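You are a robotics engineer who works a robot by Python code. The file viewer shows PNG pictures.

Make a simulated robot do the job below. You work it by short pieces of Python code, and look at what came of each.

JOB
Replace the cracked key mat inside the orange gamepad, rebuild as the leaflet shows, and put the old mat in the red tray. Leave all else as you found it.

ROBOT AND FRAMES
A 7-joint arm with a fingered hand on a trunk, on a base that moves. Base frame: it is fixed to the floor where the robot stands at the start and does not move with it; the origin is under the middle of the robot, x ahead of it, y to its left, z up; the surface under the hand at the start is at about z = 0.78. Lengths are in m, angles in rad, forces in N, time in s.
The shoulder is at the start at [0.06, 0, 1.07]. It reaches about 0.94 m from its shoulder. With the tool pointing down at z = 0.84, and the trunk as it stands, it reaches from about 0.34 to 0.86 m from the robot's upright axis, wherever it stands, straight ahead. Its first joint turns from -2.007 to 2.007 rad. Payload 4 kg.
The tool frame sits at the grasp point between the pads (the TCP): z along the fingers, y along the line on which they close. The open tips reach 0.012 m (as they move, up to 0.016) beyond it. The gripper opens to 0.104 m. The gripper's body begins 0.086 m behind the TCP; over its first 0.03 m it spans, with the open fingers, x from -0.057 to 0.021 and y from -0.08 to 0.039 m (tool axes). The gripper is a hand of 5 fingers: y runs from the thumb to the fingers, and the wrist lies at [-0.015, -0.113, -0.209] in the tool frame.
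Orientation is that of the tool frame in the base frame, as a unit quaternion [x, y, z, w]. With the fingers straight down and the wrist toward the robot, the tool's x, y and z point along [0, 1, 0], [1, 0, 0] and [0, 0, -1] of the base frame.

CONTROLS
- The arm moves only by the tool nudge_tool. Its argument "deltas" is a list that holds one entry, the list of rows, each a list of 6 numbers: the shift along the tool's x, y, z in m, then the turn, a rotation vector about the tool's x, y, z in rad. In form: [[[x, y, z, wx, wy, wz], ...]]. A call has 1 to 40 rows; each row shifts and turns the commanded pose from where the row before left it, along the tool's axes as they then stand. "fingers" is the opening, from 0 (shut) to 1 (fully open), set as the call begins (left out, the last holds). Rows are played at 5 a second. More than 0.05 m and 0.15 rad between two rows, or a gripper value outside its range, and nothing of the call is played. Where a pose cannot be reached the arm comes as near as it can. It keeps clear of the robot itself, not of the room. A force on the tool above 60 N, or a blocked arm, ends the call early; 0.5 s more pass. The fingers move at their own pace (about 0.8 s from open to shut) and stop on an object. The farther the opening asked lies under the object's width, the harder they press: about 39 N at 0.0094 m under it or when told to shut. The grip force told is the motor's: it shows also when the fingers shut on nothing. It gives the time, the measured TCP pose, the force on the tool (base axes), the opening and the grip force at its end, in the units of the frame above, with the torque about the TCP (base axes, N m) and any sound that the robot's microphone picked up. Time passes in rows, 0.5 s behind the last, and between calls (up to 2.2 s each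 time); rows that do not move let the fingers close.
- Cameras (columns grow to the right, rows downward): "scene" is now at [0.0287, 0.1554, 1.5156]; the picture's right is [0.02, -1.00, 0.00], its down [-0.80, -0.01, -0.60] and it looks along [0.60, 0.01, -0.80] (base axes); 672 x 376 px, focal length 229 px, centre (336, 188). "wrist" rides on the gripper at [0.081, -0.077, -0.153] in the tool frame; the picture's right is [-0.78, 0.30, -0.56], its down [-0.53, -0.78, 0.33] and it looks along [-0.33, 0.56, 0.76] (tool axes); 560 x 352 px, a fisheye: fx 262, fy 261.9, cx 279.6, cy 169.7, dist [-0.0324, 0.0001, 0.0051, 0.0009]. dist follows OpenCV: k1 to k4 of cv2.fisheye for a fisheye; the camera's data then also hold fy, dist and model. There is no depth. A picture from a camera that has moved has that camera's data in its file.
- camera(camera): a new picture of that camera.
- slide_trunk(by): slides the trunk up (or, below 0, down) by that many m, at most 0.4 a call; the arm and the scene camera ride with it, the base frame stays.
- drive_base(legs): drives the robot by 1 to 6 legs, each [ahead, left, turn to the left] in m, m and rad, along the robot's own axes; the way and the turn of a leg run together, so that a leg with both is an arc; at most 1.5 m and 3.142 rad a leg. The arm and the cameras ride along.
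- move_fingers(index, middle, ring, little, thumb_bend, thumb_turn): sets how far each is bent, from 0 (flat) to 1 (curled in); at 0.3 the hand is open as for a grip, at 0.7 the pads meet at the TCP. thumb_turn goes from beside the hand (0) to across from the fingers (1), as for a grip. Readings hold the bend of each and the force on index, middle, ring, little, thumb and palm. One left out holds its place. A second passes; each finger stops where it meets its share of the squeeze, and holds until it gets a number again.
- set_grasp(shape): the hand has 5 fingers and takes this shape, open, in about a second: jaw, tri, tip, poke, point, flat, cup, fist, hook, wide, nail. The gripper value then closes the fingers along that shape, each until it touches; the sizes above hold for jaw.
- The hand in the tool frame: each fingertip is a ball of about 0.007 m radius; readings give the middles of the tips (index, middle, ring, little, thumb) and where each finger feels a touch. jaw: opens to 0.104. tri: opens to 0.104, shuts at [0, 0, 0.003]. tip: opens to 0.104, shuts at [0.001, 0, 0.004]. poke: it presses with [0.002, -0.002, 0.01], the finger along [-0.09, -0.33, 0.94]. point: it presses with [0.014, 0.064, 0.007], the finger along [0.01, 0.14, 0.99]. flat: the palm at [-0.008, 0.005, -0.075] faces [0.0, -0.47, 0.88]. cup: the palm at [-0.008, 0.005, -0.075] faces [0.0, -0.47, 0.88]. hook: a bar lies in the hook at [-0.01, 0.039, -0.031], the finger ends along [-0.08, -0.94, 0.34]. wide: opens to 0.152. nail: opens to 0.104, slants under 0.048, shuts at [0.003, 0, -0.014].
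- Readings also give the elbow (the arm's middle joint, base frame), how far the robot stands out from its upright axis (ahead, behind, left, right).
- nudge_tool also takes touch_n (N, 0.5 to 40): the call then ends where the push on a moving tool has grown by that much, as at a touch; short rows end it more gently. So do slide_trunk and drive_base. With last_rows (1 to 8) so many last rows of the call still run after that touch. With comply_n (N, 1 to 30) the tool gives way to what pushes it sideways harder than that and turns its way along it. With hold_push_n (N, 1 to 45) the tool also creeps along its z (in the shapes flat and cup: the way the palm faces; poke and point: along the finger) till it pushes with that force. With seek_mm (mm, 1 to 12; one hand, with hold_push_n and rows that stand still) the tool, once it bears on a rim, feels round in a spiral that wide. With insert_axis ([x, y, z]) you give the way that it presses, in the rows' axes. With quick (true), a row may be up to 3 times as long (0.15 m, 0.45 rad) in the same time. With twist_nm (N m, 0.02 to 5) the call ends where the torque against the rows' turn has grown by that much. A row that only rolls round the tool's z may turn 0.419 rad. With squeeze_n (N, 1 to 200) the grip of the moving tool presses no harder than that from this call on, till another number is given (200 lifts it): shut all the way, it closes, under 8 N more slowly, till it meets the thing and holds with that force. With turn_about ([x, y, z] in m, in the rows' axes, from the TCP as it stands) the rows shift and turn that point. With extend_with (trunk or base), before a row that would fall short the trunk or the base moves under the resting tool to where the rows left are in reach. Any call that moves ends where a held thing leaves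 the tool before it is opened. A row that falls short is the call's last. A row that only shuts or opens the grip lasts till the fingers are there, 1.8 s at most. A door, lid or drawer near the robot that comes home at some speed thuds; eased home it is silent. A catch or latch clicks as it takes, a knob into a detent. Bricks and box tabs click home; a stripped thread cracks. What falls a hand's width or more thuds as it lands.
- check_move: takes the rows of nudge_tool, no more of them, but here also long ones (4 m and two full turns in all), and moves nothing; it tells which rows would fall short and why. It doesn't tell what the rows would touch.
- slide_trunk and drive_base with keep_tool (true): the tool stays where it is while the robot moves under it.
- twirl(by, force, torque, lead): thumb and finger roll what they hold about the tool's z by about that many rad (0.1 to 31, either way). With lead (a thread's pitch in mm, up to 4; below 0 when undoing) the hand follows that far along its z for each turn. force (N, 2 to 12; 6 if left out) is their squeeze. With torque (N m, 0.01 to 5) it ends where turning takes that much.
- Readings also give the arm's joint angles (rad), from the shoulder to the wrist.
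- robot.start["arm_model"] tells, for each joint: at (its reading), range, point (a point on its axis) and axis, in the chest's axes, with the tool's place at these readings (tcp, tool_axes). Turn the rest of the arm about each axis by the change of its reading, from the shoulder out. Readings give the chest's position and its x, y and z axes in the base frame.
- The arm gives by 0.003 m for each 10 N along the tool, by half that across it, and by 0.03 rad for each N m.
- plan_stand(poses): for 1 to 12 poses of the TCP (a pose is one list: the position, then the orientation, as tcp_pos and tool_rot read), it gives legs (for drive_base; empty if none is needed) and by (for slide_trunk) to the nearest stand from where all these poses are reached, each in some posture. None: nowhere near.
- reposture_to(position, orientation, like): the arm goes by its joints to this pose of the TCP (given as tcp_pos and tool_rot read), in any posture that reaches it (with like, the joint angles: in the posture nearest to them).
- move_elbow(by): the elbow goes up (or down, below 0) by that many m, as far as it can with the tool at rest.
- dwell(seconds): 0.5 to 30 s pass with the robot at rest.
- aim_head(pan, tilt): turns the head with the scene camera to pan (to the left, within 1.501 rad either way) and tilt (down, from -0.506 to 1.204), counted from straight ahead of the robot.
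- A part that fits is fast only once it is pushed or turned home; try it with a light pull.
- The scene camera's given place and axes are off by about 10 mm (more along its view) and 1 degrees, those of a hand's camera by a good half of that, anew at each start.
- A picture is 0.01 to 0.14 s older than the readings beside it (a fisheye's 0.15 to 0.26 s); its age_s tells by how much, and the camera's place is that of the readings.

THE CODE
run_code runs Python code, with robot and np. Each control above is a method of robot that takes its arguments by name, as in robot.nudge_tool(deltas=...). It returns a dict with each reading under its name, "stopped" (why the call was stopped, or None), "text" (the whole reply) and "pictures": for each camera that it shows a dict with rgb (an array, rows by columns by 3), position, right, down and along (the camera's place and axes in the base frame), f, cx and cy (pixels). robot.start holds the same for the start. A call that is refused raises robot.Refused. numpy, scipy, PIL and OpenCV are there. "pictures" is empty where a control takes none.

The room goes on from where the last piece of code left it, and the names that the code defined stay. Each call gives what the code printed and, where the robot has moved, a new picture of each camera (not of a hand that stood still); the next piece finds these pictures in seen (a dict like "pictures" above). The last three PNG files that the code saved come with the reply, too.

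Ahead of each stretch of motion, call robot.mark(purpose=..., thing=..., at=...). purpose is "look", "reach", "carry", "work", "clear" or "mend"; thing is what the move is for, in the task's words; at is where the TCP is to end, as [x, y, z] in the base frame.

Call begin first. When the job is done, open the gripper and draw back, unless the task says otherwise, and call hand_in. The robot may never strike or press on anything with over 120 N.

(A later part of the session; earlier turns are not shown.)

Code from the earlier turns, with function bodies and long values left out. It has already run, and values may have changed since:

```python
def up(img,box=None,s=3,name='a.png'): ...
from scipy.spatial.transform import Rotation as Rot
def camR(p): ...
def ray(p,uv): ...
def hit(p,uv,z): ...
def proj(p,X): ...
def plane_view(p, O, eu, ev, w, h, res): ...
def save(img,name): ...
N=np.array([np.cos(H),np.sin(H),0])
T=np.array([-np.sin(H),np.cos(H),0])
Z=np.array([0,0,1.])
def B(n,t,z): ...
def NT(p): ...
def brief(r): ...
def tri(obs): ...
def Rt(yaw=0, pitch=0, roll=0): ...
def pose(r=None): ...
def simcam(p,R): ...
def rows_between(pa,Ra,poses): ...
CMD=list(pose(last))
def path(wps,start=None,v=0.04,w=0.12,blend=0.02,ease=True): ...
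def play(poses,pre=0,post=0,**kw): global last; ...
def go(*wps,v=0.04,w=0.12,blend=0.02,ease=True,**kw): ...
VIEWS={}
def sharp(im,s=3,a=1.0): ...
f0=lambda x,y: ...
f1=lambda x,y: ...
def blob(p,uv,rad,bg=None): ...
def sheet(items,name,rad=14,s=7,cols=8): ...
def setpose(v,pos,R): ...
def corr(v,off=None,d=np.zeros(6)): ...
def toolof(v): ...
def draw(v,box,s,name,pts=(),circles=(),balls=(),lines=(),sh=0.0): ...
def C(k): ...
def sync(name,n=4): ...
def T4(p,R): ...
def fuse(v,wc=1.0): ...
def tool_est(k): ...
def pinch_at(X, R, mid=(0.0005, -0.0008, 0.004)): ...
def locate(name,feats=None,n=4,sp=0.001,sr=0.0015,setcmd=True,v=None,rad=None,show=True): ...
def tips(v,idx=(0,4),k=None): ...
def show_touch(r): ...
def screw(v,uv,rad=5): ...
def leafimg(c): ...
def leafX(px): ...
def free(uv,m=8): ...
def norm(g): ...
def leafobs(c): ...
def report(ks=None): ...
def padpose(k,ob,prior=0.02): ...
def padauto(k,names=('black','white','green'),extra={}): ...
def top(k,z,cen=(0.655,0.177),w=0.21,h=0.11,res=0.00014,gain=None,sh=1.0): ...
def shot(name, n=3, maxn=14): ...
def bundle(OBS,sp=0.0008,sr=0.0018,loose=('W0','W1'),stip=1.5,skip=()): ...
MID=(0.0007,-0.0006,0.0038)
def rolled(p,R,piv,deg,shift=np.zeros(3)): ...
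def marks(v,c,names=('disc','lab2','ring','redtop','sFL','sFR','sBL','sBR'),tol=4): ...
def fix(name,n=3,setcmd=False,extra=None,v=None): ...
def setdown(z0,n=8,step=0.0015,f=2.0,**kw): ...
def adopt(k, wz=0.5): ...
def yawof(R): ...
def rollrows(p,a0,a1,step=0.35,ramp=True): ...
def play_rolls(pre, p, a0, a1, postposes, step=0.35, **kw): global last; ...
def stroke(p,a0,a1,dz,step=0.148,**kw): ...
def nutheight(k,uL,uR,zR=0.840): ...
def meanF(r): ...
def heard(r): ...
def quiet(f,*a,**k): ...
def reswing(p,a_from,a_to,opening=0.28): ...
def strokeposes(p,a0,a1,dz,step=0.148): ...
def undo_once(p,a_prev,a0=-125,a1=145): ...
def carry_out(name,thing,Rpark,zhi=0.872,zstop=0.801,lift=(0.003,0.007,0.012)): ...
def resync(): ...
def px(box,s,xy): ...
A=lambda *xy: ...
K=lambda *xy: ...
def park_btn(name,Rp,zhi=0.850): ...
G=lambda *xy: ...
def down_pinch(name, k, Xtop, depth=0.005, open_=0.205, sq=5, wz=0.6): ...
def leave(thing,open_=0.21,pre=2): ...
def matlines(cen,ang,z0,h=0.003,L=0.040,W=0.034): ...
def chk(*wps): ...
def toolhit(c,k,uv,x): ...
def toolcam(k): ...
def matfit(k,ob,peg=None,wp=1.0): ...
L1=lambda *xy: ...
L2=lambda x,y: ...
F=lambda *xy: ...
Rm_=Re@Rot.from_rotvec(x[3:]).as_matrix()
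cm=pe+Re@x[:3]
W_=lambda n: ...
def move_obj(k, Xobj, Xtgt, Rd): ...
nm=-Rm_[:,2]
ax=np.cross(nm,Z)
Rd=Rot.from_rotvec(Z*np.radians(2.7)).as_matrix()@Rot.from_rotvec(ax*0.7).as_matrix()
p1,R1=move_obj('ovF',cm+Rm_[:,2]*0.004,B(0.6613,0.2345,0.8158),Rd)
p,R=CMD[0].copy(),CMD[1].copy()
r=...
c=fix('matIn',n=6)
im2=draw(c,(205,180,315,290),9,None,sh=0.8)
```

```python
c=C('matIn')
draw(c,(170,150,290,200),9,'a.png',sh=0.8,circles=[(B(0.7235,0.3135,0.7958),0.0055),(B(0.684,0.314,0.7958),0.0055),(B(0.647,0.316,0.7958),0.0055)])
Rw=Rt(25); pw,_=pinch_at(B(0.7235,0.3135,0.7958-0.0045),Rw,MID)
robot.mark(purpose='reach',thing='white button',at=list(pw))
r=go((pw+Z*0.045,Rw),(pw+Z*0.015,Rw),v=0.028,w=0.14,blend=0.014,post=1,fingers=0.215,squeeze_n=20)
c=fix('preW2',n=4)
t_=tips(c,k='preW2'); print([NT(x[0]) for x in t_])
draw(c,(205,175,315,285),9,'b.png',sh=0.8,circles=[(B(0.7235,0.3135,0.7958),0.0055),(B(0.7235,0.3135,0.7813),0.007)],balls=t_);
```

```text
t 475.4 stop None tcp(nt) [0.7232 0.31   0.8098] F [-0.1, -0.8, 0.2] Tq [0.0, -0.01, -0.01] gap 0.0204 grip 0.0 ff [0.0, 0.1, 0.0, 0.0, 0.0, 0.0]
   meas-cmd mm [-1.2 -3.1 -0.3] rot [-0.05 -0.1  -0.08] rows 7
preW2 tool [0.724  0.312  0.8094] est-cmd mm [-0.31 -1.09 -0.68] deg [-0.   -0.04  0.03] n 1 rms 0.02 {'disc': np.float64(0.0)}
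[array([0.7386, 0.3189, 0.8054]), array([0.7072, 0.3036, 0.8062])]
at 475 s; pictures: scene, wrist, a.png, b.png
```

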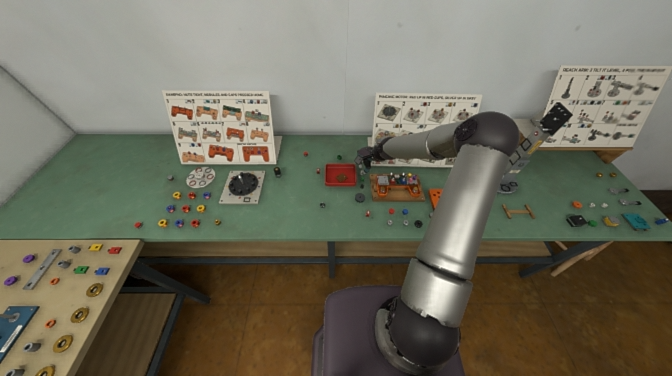

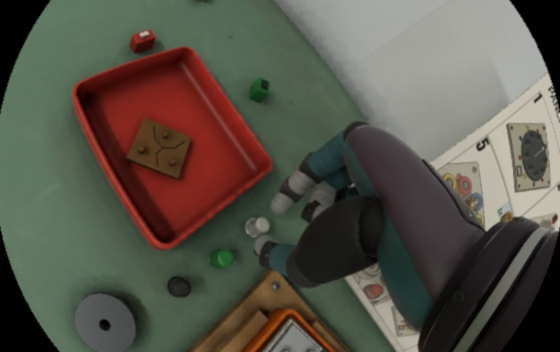

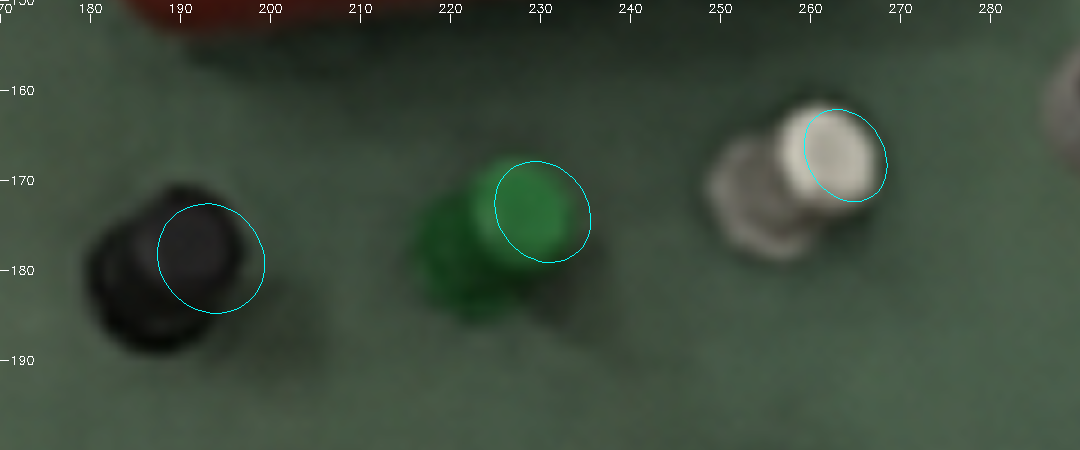

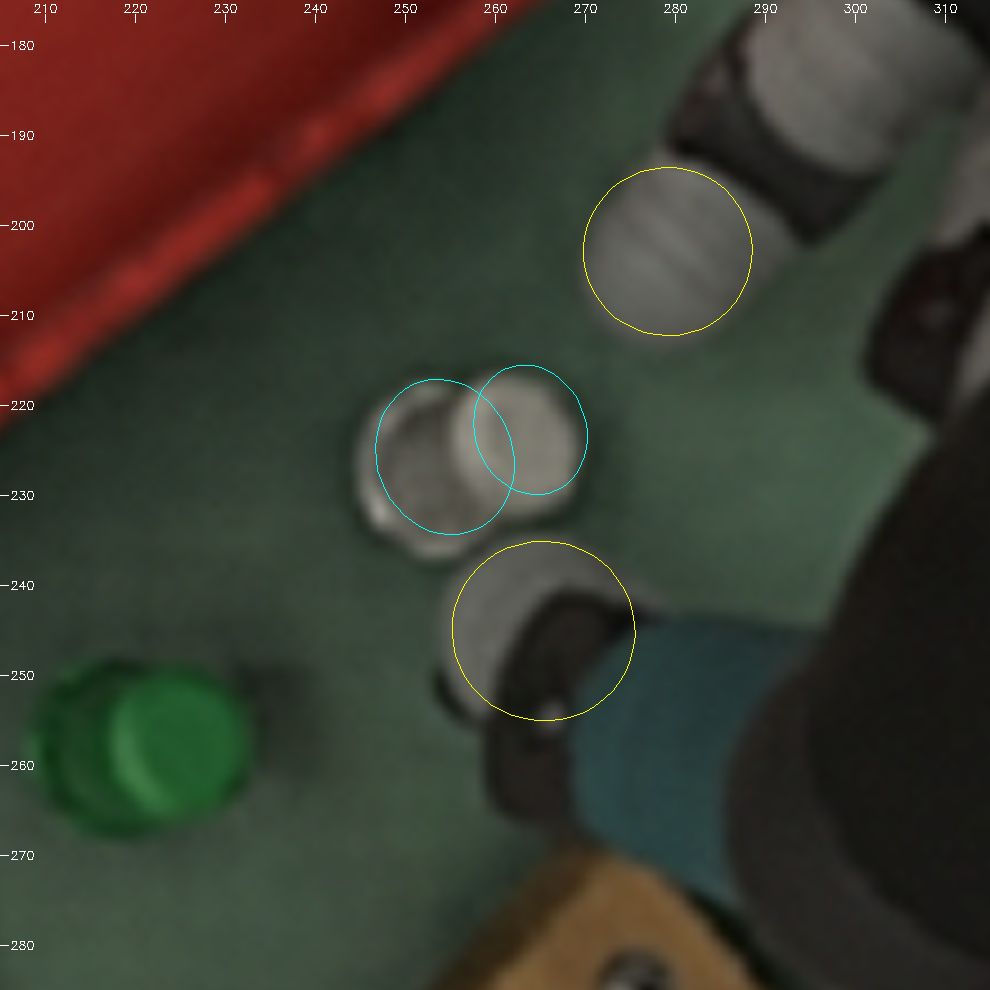

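```python
MID=np.array([0.0007,-0.0012,0.0036])
c=C('preW2'); Q=lambda *xy: px((205,175),9,xy)
X=hit(c,Q(517,445),0.7955); Xb=hit(c,Q(430,470),0.7813); print(NT(X),NT(Xb))
X=(X+Xb)/2; X[2]=0.7958
r=down_pinch('white','preW2',X,depth=0.0045,open_=0.215,wz=0.7)
r=play([],post=4,fingers=0.0,squeeze_n=5); show_touch(r)
c=fix('gripW2',n=4)
im1=draw(c,(235,185,305,255),9,None,sh=0.8)
save(im1,'a.png')
```

```text
[0.7217 0.3132 0.7955] [0.7214 0.3135 0.7813]
t 476.9 stop None tcp(nt) [0.7214 0.3117 0.794 ] F [0.2, 0.0, -0.4] Tq [-0.01, 0.02, 0.01] gap 0.0219 grip 0.0 ff [0.0, 0.1, 0.0, 0.0, 0.1, 0.0]
   meas-cmd mm [-1.9 -2.6 -1.4] rot [-0.05 -0.1  -0.08] rows 6
   fingertips: [[0.0005, 0.0176, 0.0045], [-0.0093, -0.0047, -0.0458], [-0.0244, -0.0073, -0.0546], [-0.0367, -0.0077, -0.0618], [-0.0005, -0.0188, 0.0032]]
t 478.6 stop None tcp(nt) [0.7214 0.3118 0.7942] F [0.0, 0.5, 0.7] Tq [0.01, -0.02, 0.0] gap 0.0052 grip 5.1 ff [5.3, 0.0, 0.0, 0.0, 5.2, 0.0]
   meas-cmd mm [-1.9 -2.5 -1.2] rot [-0.05 -0.1  -0.08] rows 4
   > mean force: [-0.02, 0.16, 0.14]
   > touch: [[0.0011, 0.0049, 0.0044], -, -, -, [-0.0002, -0.0062, 0.0029]]
   fingertips: [[0.0009, 0.0095, 0.0052], [-0.0082, -0.0036, -0.0557], [-0.0247, -0.0073, -0.063], [-0.0357, -0.0071, -0.0679], [0.0002, -0.0125, 0.0023]]
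   touch: [[0.0011, 0.0049, 0.0044], -, -, -, [-0.0002, -0.0062, 0.0029]]
gripW2 tool [0.7219 0.3131 0.7948] est-cmd mm [-1.38 -1.26 -0.56] deg [-0.01 -0.04  0.02] n 1 rms 0.02 {'disc': np.float64(0.0)}
at 479 s; pictures: scene, wrist, a.png
```

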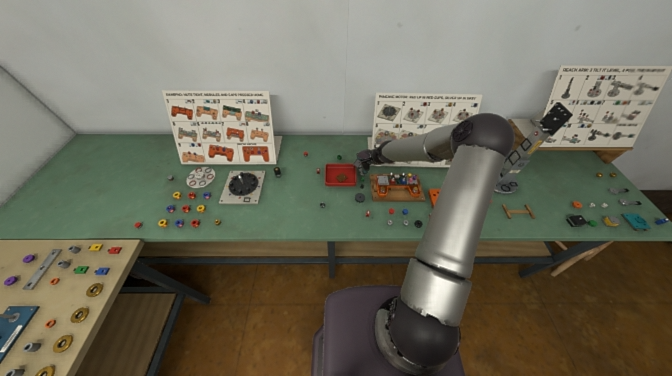

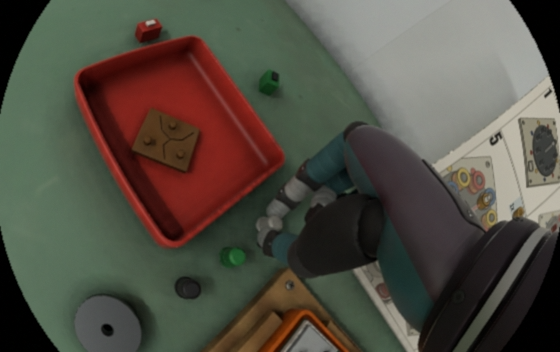

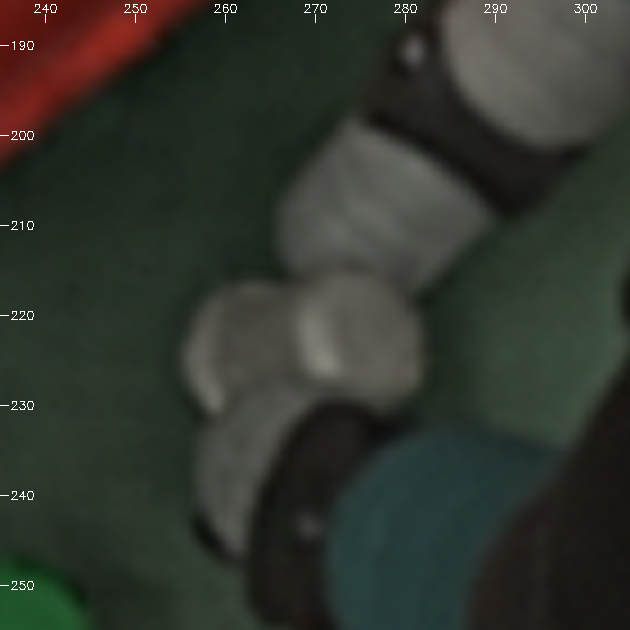

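```python
PEG={'black':B(0.6607,0.2433,0.8145),'white':B(0.6734,0.2256,0.8145),'green':B(0.6494,0.2247,0.8145)}
def carry_btn(name,Rp,hb,k):
    p,R=CMD[0].copy(),CMD[1].copy()
    tp=PEG[name]+Z*0.008-Rp@np.array([0.0006,-0.0012,hb])
    robot.mark(purpose='carry',thing=name+' button',at=list(tp-Z*0.008))
    a=p.copy(); a[2]=0.850; b=tp.copy(); b[2]=0.856
    r=play([(p+Z*h,R) for h in (0.003,0.010)]+path([(a,R),(b,Rp),(tp,Rp)],start=(p+Z*0.010,R),v=0.026,w=0.12,blend=0.010),post=1); show_touch(r)
    return fix(k,n=6)
def matmodel(dn=0,dt=0,da=0):
    cen=B(0.6610+dn,0.2343+dt,0.8145); a=np.radians(1.8+da); u=N*np.cos(a)+T*np.sin(a); w=np.cross(Z,u)
    cs=[cen+u*i*0.02+w*j*0.017 for i,j in((1,1),(1,-1),(-1,-1),(-1,1),(1,1))]
    return cs,{'black':cen+w*0.009,'white':cen+u*0.012-w*0.009,'green':cen-u*0.012-w*0.009}
c=carry_btn('white',Rw,0.0145,'ovW')
cs,pg=matmodel()
im=draw(c,(205,175,305,275),10,None,sh=0.8,lines=[cs],circles=[(x,0.0023) for x in pg.values()]+[(x+Z*0.004,0.002) for x in pg.values()])
save(im,'a.png')
save(top('ovW',0.8145,cen=(0.6625,0.228),w=0.08,h=0.07,res=0.00008,gain=0.7),'b.png'); print(NT(c['position']))
```

```text
t 481.4 stop None tcp(nt) [0.6737 0.2222 0.8376] F [-1.3, -0.1, -0.1] Tq [-0.02, 0.01, -0.04] gap 0.0052 grip 5.3 ff [5.1, 0.0, 0.1, 0.0, 5.1, 0.0]
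   meas-cmd mm [-1.  -3.3  0.6] rot [-0.05 -0.1  -0.08] rows 12
   > touch: [[0.0009, 0.0048, 0.0035], -, -, -, [-0.0001, -0.0057, 0.0026]]
   fingertips: [[0.0009, 0.0095, 0.0052], [-0.0084, -0.0022, -0.0573], [-0.0249, -0.0065, -0.0638], [-0.0371, -0.0063, -0.0701], [0.0002, -0.0125, 0.0023]]
   touch: [[0.0009, 0.0048, 0.0035], -, -, -, [-0.0001, -0.0057, 0.0026]]
ovW tool [0.6745 0.2235 0.8374] est-cmd mm [-0.27 -2.03  0.37] deg [-0.02 -0.08 -0.02] n 4 rms 0.30 {'disc': np.float64(0.1), 'lab2': np.float64(0.1), 'sFL': np.float64(0.4), 'sBL': np.float64(0.4)}
[0.5741 0.2641 0.9883]
at 481 s; pictures: scene, wrist, a.png, b.png
```

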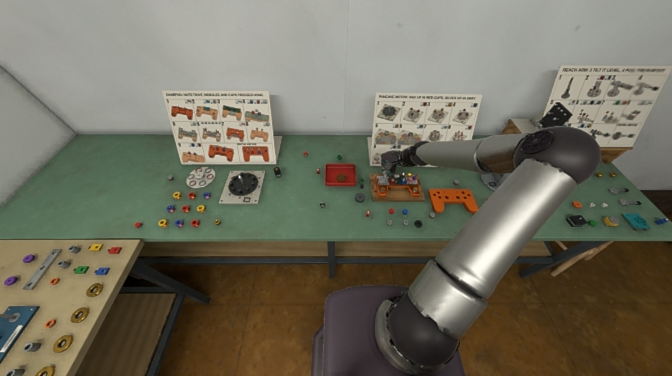

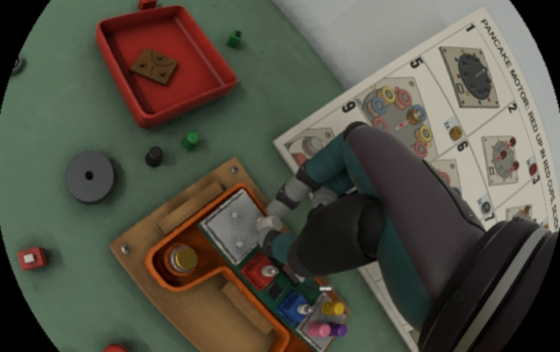

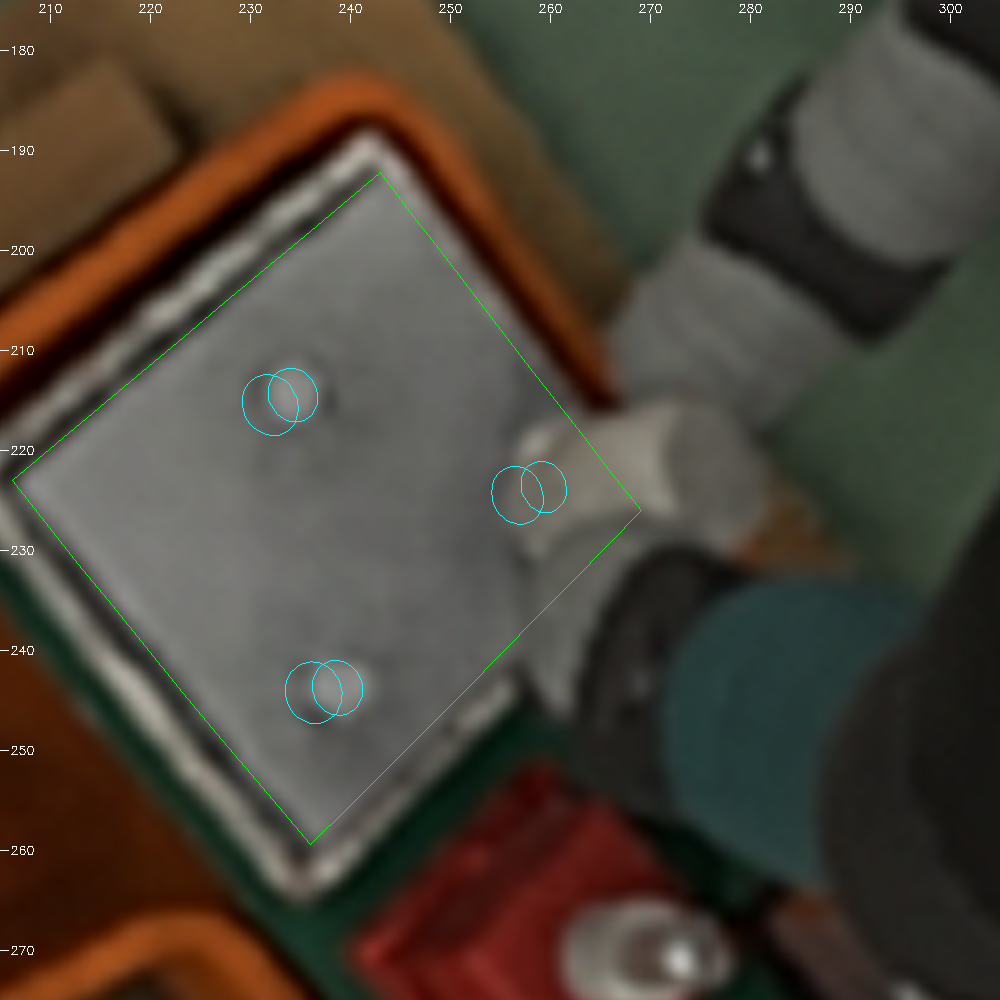

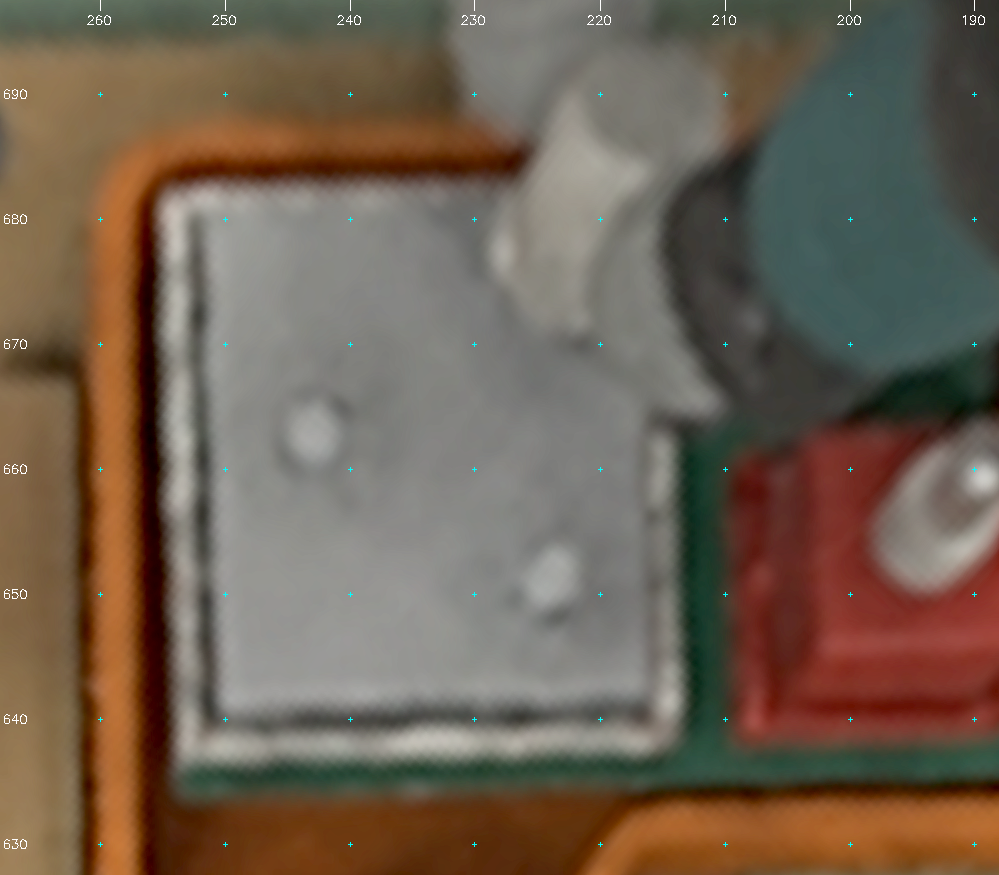

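```python
def btn_overlay(k,xy,hb,xyb=None,box=(245,200,295,245),s=14,g=0.7):
    c=C(k); pe,Re=tool_est(k); xyb=xy if xyb is None else xyb
    top_=pe+Re@np.array([xy[0],xy[1],hb-0.0155]); fl=pe+Re@np.array([xyb[0],xyb[1],hb]); 
    im=draw(c,box,s,None,sh=0.8,circles=[(top_-Z*0.0005,0.0057),(fl,0.0072),(fl+Z*0.002,0.0072)])
    return (255*(im/255.)**g).astype(np.uint8)
a=btn_overlay('gripW2',(0.0006,-0.0012),0.0145); b=btn_overlay('ovW',(0.0006,-0.0012),0.0145)
save(np.hstack([a,b]),'a.png')
a=btn_overlay('preW2',tuple((tool_est('preW2')[1].T@(B(0.72155,0.31335,0.7803)-tool_est('preW2')[0]))[:2]),tool_est('preW2')[0][2]-0.7803,box=(235,200,285,245))
b=btn_overlay('gripW',(0.0004,-0.0012),0.0150)
save(np.hstack([a,b]),'b.png')
```

```text
at 481 s; pictures: a.png, b.png
```

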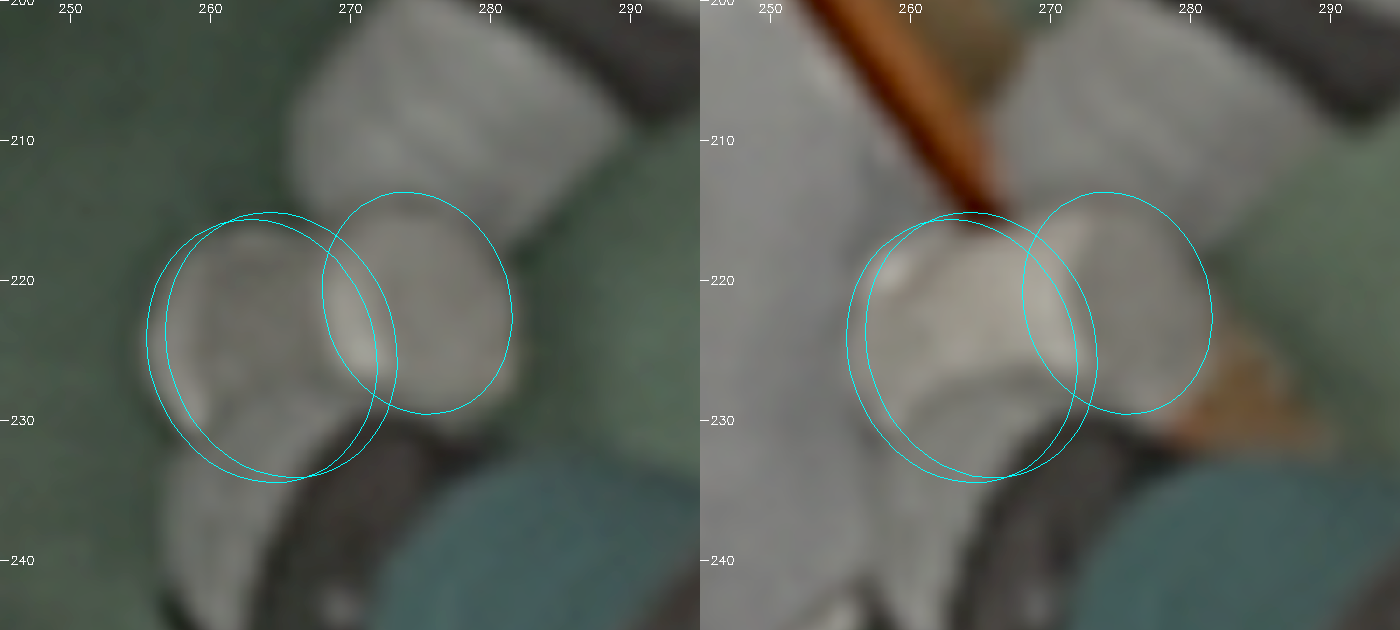

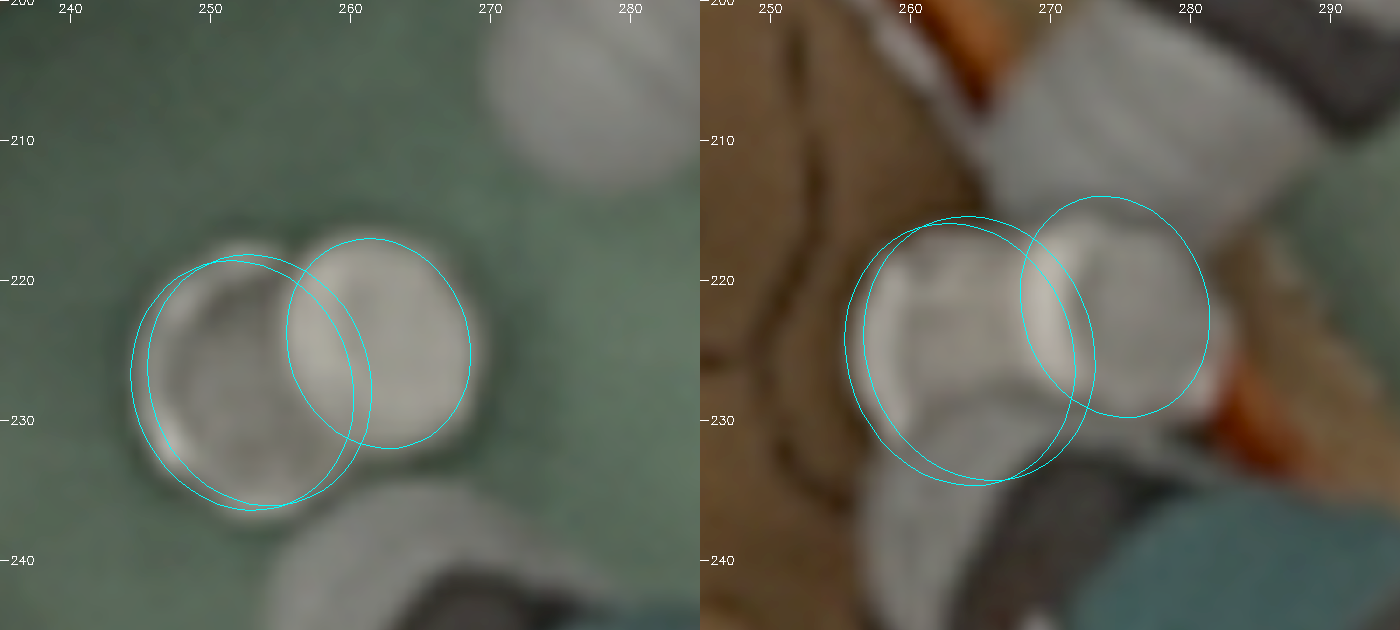

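```python
def seat_btn(name,k,xy,hb,peg,k2):
    pe,Re=tool_est(k); Xb=pe+Re@np.array([xy[0],xy[1],hb]); d=peg-Xb; print('corr mm',NT(d)*1000)
    p=CMD[0]+np.array([d[0],d[1],0]); R=CMD[1].copy(); h=-d[2]
    hs=[0.0005,h-0.0055]+list(h-0.0055+0.00125*np.arange(1,8))
    r=play([(p-Z*x,R) for x in hs],touch_n=1.5); show_touch(r)
    dz=VIEWS[k]['cmd'][0][2]-VIEWS[k]['meas'][0][2]
    if r['stopped']: CMD[0]=np.array([p[0],p[1],r['tcp_pos'][2]+dz])
    c=fix(k2,n=4); pe2,Re2=tool_est(k2); print('bottom',NT(pe2+Re2@np.array([xy[0],xy[1],hb])))
    return r
cs,pg=matmodel()
r=seat_btn('white','ovW',(0.0002,-0.0017),0.0145,pg['white'],'inW')
a=btn_overlay('inW',(0.0002,-0.0017),0.0145,box=(225,185,305,255),s=11); save(a,'a.png')
```

```text
corr mm [ 0.4121  2.6945 -8.3631]
t 483.4 stop stopped in row 8: the force on the tool changed by as much as was asked; the commanded pose now lies on the row's line, as far along as the tool got tcp(nt) [0.6739 0.2259 0.8293] F [-0.1, 0.6, 1.0] Tq [-0.01, 0.01, 0.01] gap 0.0052 grip 4.4 ff [5.3, 0.0, 0.0, 0.1, 5.3, 0.1]
   meas-cmd mm [0. 0. 0.] rot [-0.05 -0.1  -0.08] rows 9
   > touch: [[0.0008, 0.0048, 0.0034], -, -, -, [0.0007, -0.0075, 0.003]]
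   > stopped in row 8: the force on the tool changed by as much as was asked; the commanded pose now lies on the row's line, as far along as the tool got
   fingertips: [[0.0009, 0.0095, 0.0052], [-0.0084, -0.0022, -0.0573], [-0.0249, -0.0065, -0.0638], [-0.0371, -0.0063, -0.0701], [0.0002, -0.0125, 0.0023]]
   touch: [[0.0008, 0.0048, 0.0034], -, -, -, [0.0007, -0.0075, 0.003]]
inW tool [0.6741 0.2266 0.8303] est-cmd mm [-1.05 -1.65  1.56] deg [-0.01 -0.04 -0.01] n 3 rms 0.39 {'disc': np.float64(0.1), 'sFL': np.float64(0.5), 'sBL': np.float64(0.4)}
bottom [0.6725 0.2261 0.8158]
at 483 s; pictures: scene, wrist, a.png
```

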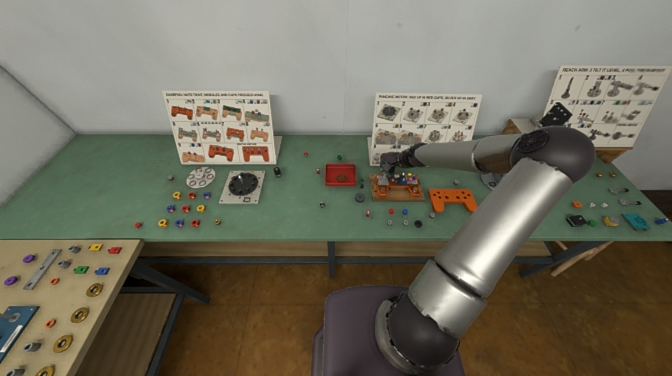

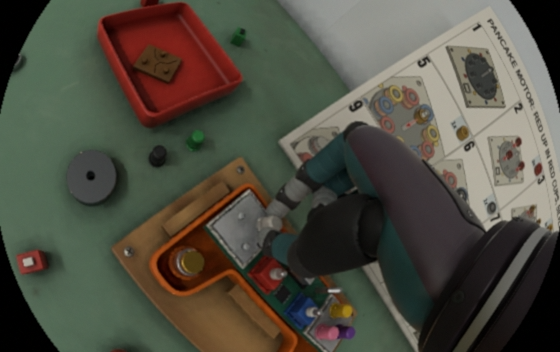

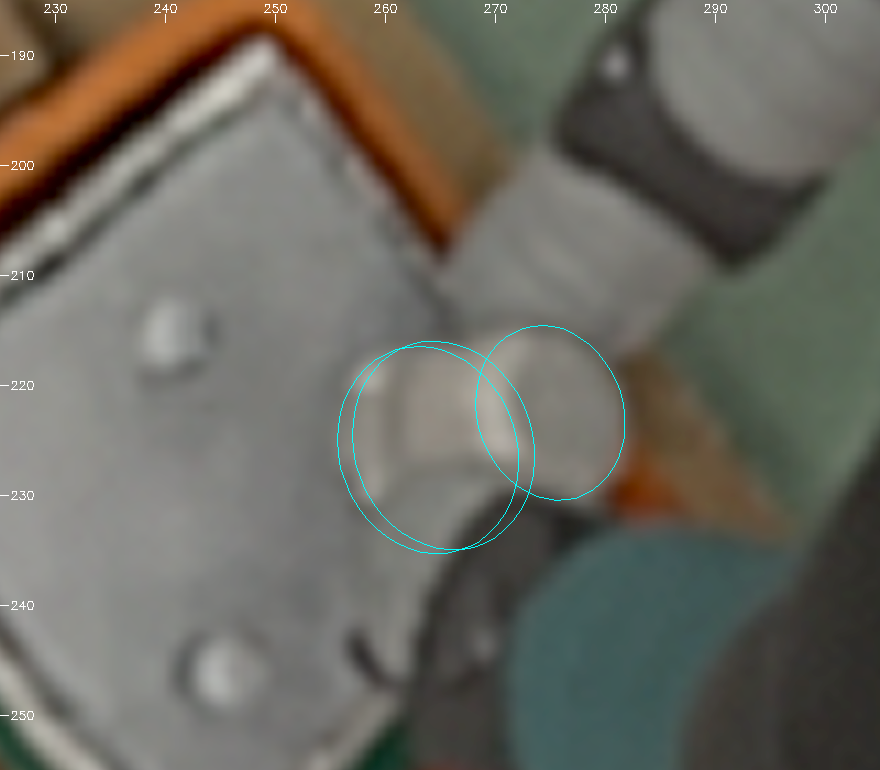

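```python
p=CMD[0].copy()
r=leave('white button',0.19)
Rg2=Rt(33); Xg=B(0.6818,0.3138,0.7958); pg_,_=pinch_at(Xg-Z*0.0037,Rg2,MID)
robot.mark(purpose='reach',thing='green button',at=list(pg_))
r=go((p+Z*0.028,Rw),(pg_+Z*0.05,Rg2),(pg_+Z*0.015,Rg2),v=0.028,w=0.14,blend=0.012,post=1)
c=fix('preG2',n=4)
t_=tips(c,k='preG2'); print([NT(x[0]) for x in t_])
draw(c,(205,185,305,275),10,'a.png',sh=0.8,circles=[(Xg-Z*0.0005,0.0057),(Xg-Z*0.0155,0.0072)],balls=t_)
cs,pg=matmodel()
draw(c,(280,275,390,352),9,'b.png',sh=0.8,circles=[(pg['white']+Z*0.015,0.0057),(pg['white'],0.0072)],lines=[cs]);
```

```text
t 485.6 stop None tcp(nt) [0.6718 0.2266 0.847 ] F [0.1, 0.1, -0.2] Tq [0.0, 0.03, -0.04] gap 0.0208 grip 0.0 ff [0.1, 0.0, 0.0, 0.1, 0.1, 0.0]
   meas-cmd mm [-3.4 -1.7  0.3] rot [-0.05 -0.1  -0.08] rows 5
t 487.5 stop None tcp(nt) [0.6804 0.3107 0.8128] F [-0.7, -0.3, -0.3] Tq [-0.02, -0.03, 0.0] gap 0.0208 grip 0.0 ff [0.1, 0.1, 0.0, 0.1, 0.0, 0.1]
   meas-cmd mm [-2.8 -3.1  2.1] rot [ 0.11 -0.04  0.17] rows 8
preG2 tool [0.6822 0.3124 0.8117] est-cmd mm [-1.01 -1.42  1.04] deg [-0.02  0.06 -0.09] n 1 rms 0.03 {'disc': np.float64(0.0)}
[array([0.6964, 0.3219, 0.8073]), array([0.6662, 0.3028, 0.8088])]
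at 487 s; pictures: scene, wrist, a.png, b.png
```

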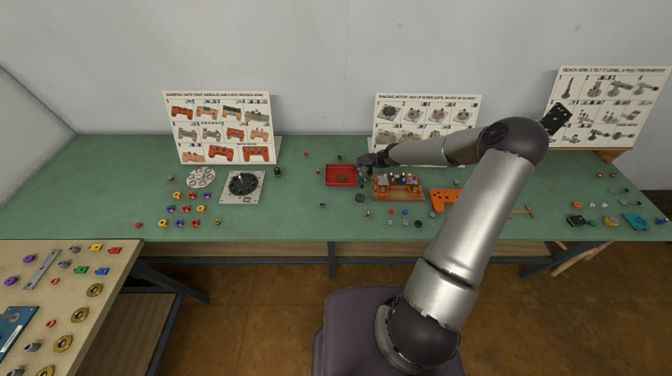

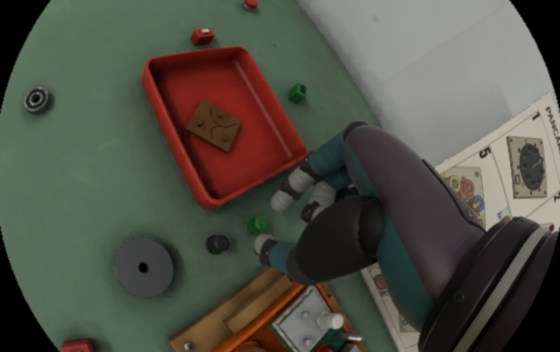

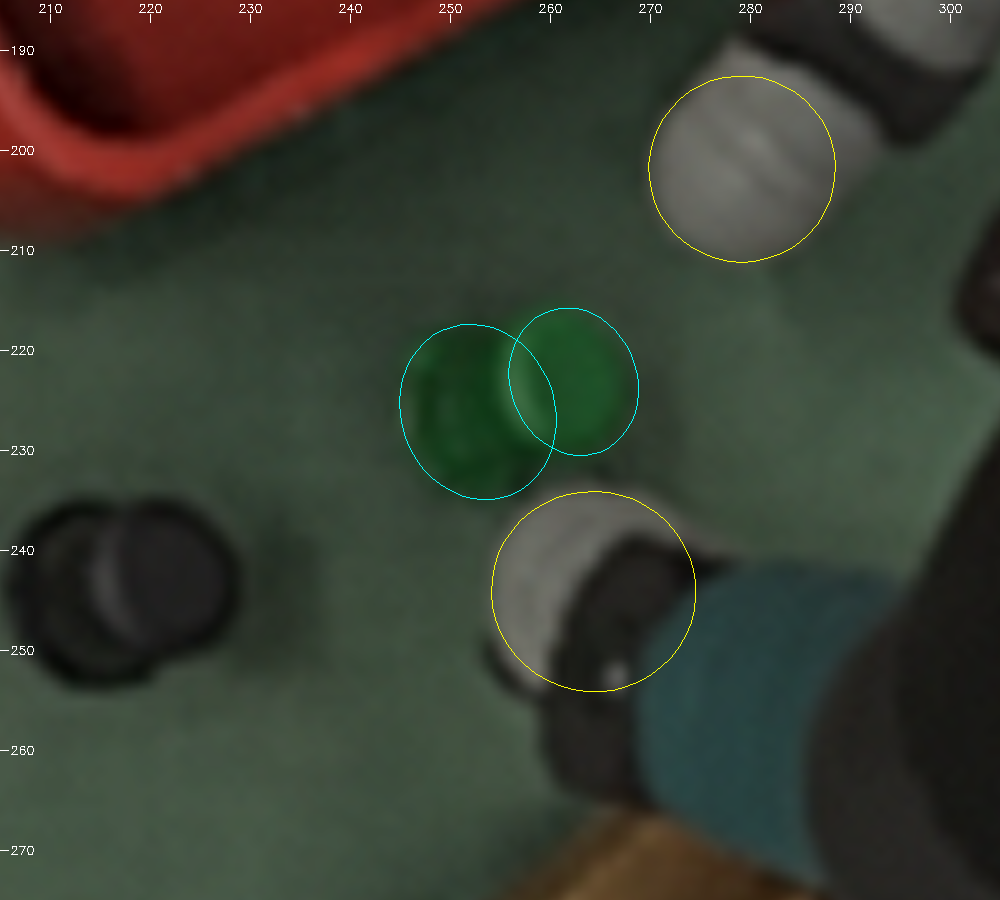

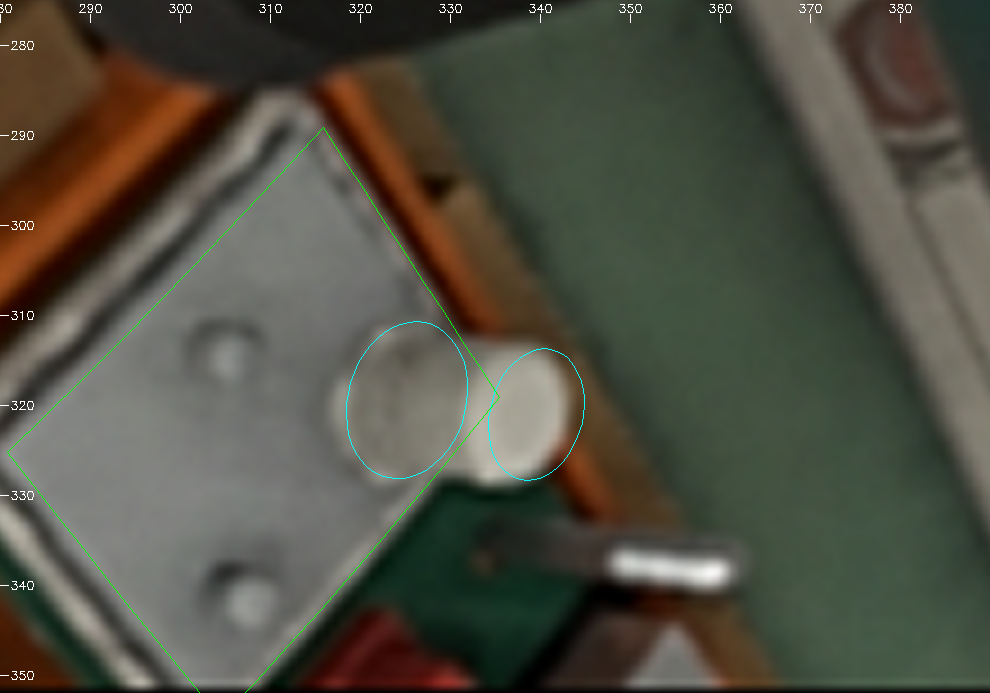

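```python
X=Xg+B(-0.0002,0.0004,0)
r=down_pinch('green','preG2',X,depth=0.0037,open_=0.19,wz=1.0)
r=play([],post=4,fingers=0.0,squeeze_n=5); show_touch(r)
c=fix('gripG2',n=4); hbG=tool_est('gripG2')[0][2]-0.7803; print(hbG)
if min(r['finger forces'][0],r['finger forces'][4])>3:
    c=carry_btn('green',Rt(45),hbG,'ovG')
    cs,pg=matmodel()
    im=draw(c,(215,170,315,270),10,None,sh=0.8,lines=[cs],circles=[(pg['black'],0.0023),(pg['black']+Z*0.004,0.002),(pg['white']+Z*0.015,0.0057),(pg['white'],0.0072)])
    save(im,'a.png')
    a=btn_overlay('gripG2',(0.0003,-0.0016),hbG); b=btn_overlay('ovG',(0.0003,-0.0016),hbG)
    save(np.hstack([a,b]),'b.png')
```

```text
t 488.7 stop None tcp(nt) [0.6825 0.3134 0.7963] F [-0.5, 0.6, 0.5] Tq [0.01, -0.01, 0.0] gap 0.0208 grip 0.0 ff [0.0, 0.0, 0.0, 0.0, 0.0, 0.1]
   meas-cmd mm [-1.5 -2.3  1.6] rot [ 0.11 -0.04  0.17] rows 6
   fingertips: [[0.0002, 0.0171, 0.0044], [-0.009, -0.0041, -0.0472], [-0.0259, -0.0068, -0.0566], [-0.0371, -0.0077, -0.0626], [0.0006, -0.0186, 0.003]]
t 490.4 stop None tcp(nt) [0.6825 0.3135 0.7963] F [0.8, -0.5, 0.1] Tq [0.0, -0.02, -0.03] gap 0.0106 grip 4.8 ff [4.3, 0.0, 0.0, 0.0, 4.4, 0.0]
   meas-cmd mm [-1.5 -2.2  1.6] rot [ 0.11 -0.04  0.17] rows 4
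   > mean force: [0.19, 0.03, 0.18]
   > touch: [[-0.0006, 0.0049, 0.0042], -, -, -, [0.0001, -0.0065, 0.0016]]
   fingertips: [[0.0012, 0.0106, 0.0044], [-0.0081, -0.0039, -0.0543], [-0.0254, -0.0063, -0.0625], [-0.0357, -0.0065, -0.0679], [0.0007, -0.0124, 0.0016]]
   touch: [[-0.0006, 0.0049, 0.0042], -, -, -, [0.0001, -0.0065, 0.0016]]
gripG2 tool [0.6827 0.315  0.7956] est-cmd mm [-1.28 -0.67  0.95] deg [-0.03  0.05 -0.07] n 1 rms 0.03 {'disc': np.float64(0.0)}
0.01530504745874195
t 493.1 stop None tcp(nt) [0.6488 0.2225 0.8391] F [-0.3, 0.0, 0.2] Tq [-0.02, -0.02, 0.02] gap 0.0106 grip 5.3 ff [4.1, 0.1, 0.0, 0.1, 4.4, 0.1]
   meas-cmd mm [-1.9 -2.6  1.3] rot [-0.14 -0.08 -0.01] rows 12
   > touch: [[-0.0004, 0.0061, 0.004], -, -, -, [-0.0004, -0.006, 0.0019]]
   fingertips: [[0.0012, 0.0106, 0.0044], [-0.0077, -0.0021, -0.0565], [-0.0247, -0.0058, -0.064], [-0.0365, -0.006, -0.0689], [0.0007, -0.0124, 0.0016]]
   touch: [[-0.0004, 0.0061, 0.004], -, -, -, [-0.0004, -0.006, 0.0019]]
ovG tool [0.6502 0.2248 0.8399] est-cmd mm [-0.42 -0.31  2.12] deg [ 0.06 -0.06 -0.05] n 3 rms 0.31 {'disc': np.float64(0.5), 'lab2': np.float64(0.2), 'sFL': np.float64(0.2)}
at 493 s; pictures: scene, wrist, a.png, b.png
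```

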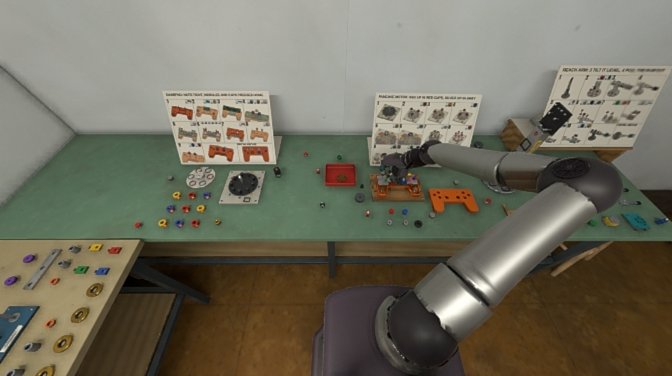

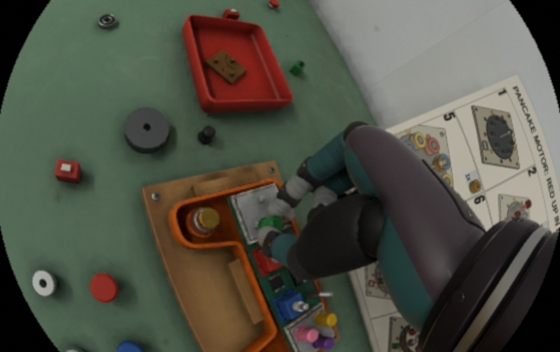

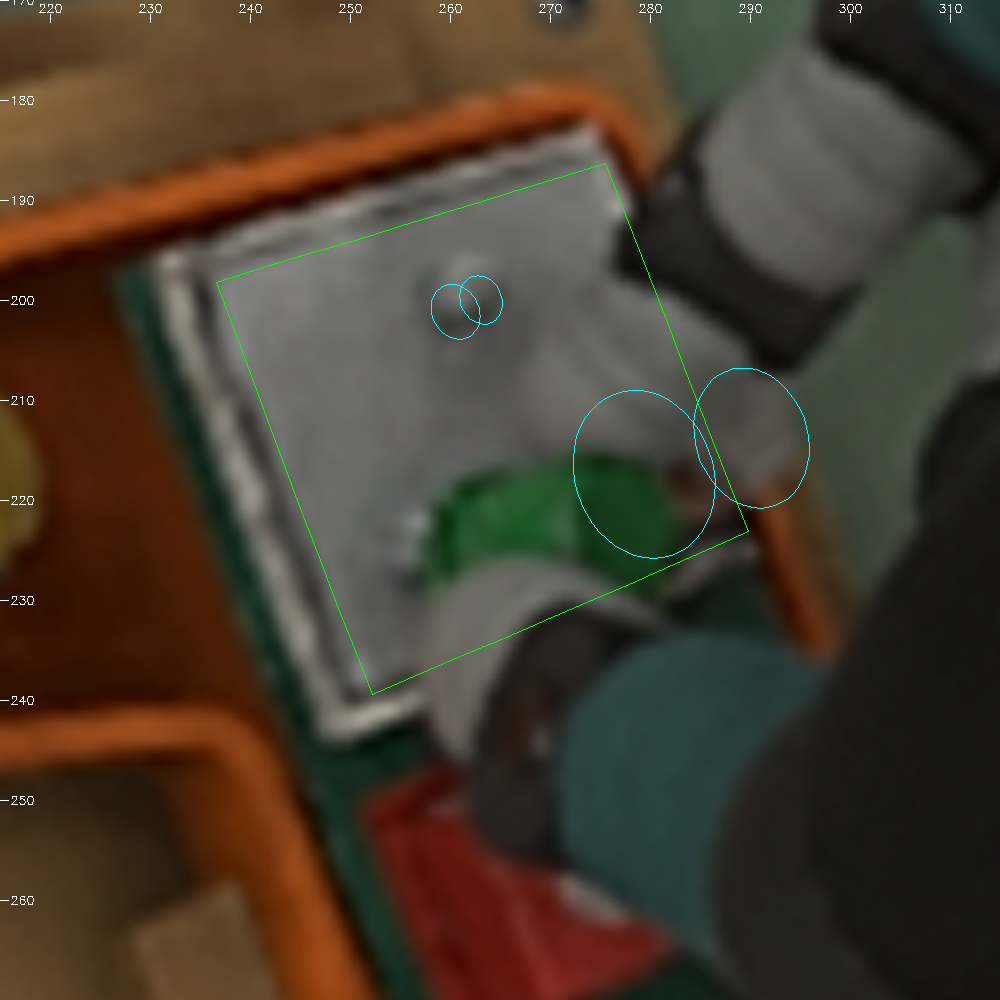

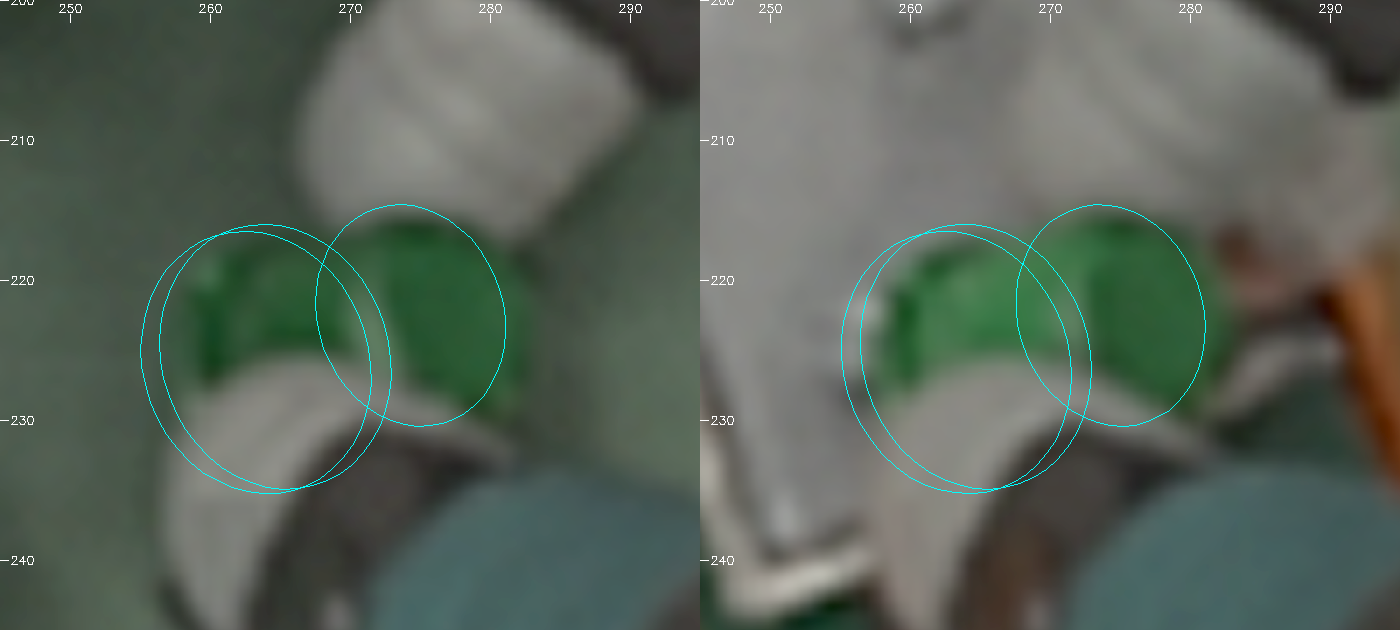

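```python
def toolz(k,uv,z):
    c=toolcam(k); d=ray(c,uv)[0]; return c['position']+d*(z-c['position'][2])/d[2]
print(toolz('ovG',(276.0,223.1),hbG-0.015),toolz('ovG',(265.3,226.0),hbG))
cs,pg=matmodel(-0.0005,0.0013)
c=C('ovG')
im=draw(c,(225,175,305,255),12,None,sh=0.8,lines=[cs],circles=[(pg['black'],0.0023),(pg['black']+Z*0.004,0.002),(pg['green']+Z*0.004,0.002),(pg['white']+Z*0.015,0.0057)])
save((255*(im/255.)**0.7).astype(np.uint8),'a.png')
save(btn_overlay('ovG',(-0.0010,-0.0012),hbG),'b.png')
```

```text
[-0.0011 -0.0014  0.0003] [-0.0012 -0.0009  0.0153]
at 493 s; pictures: a.png, b.png
```

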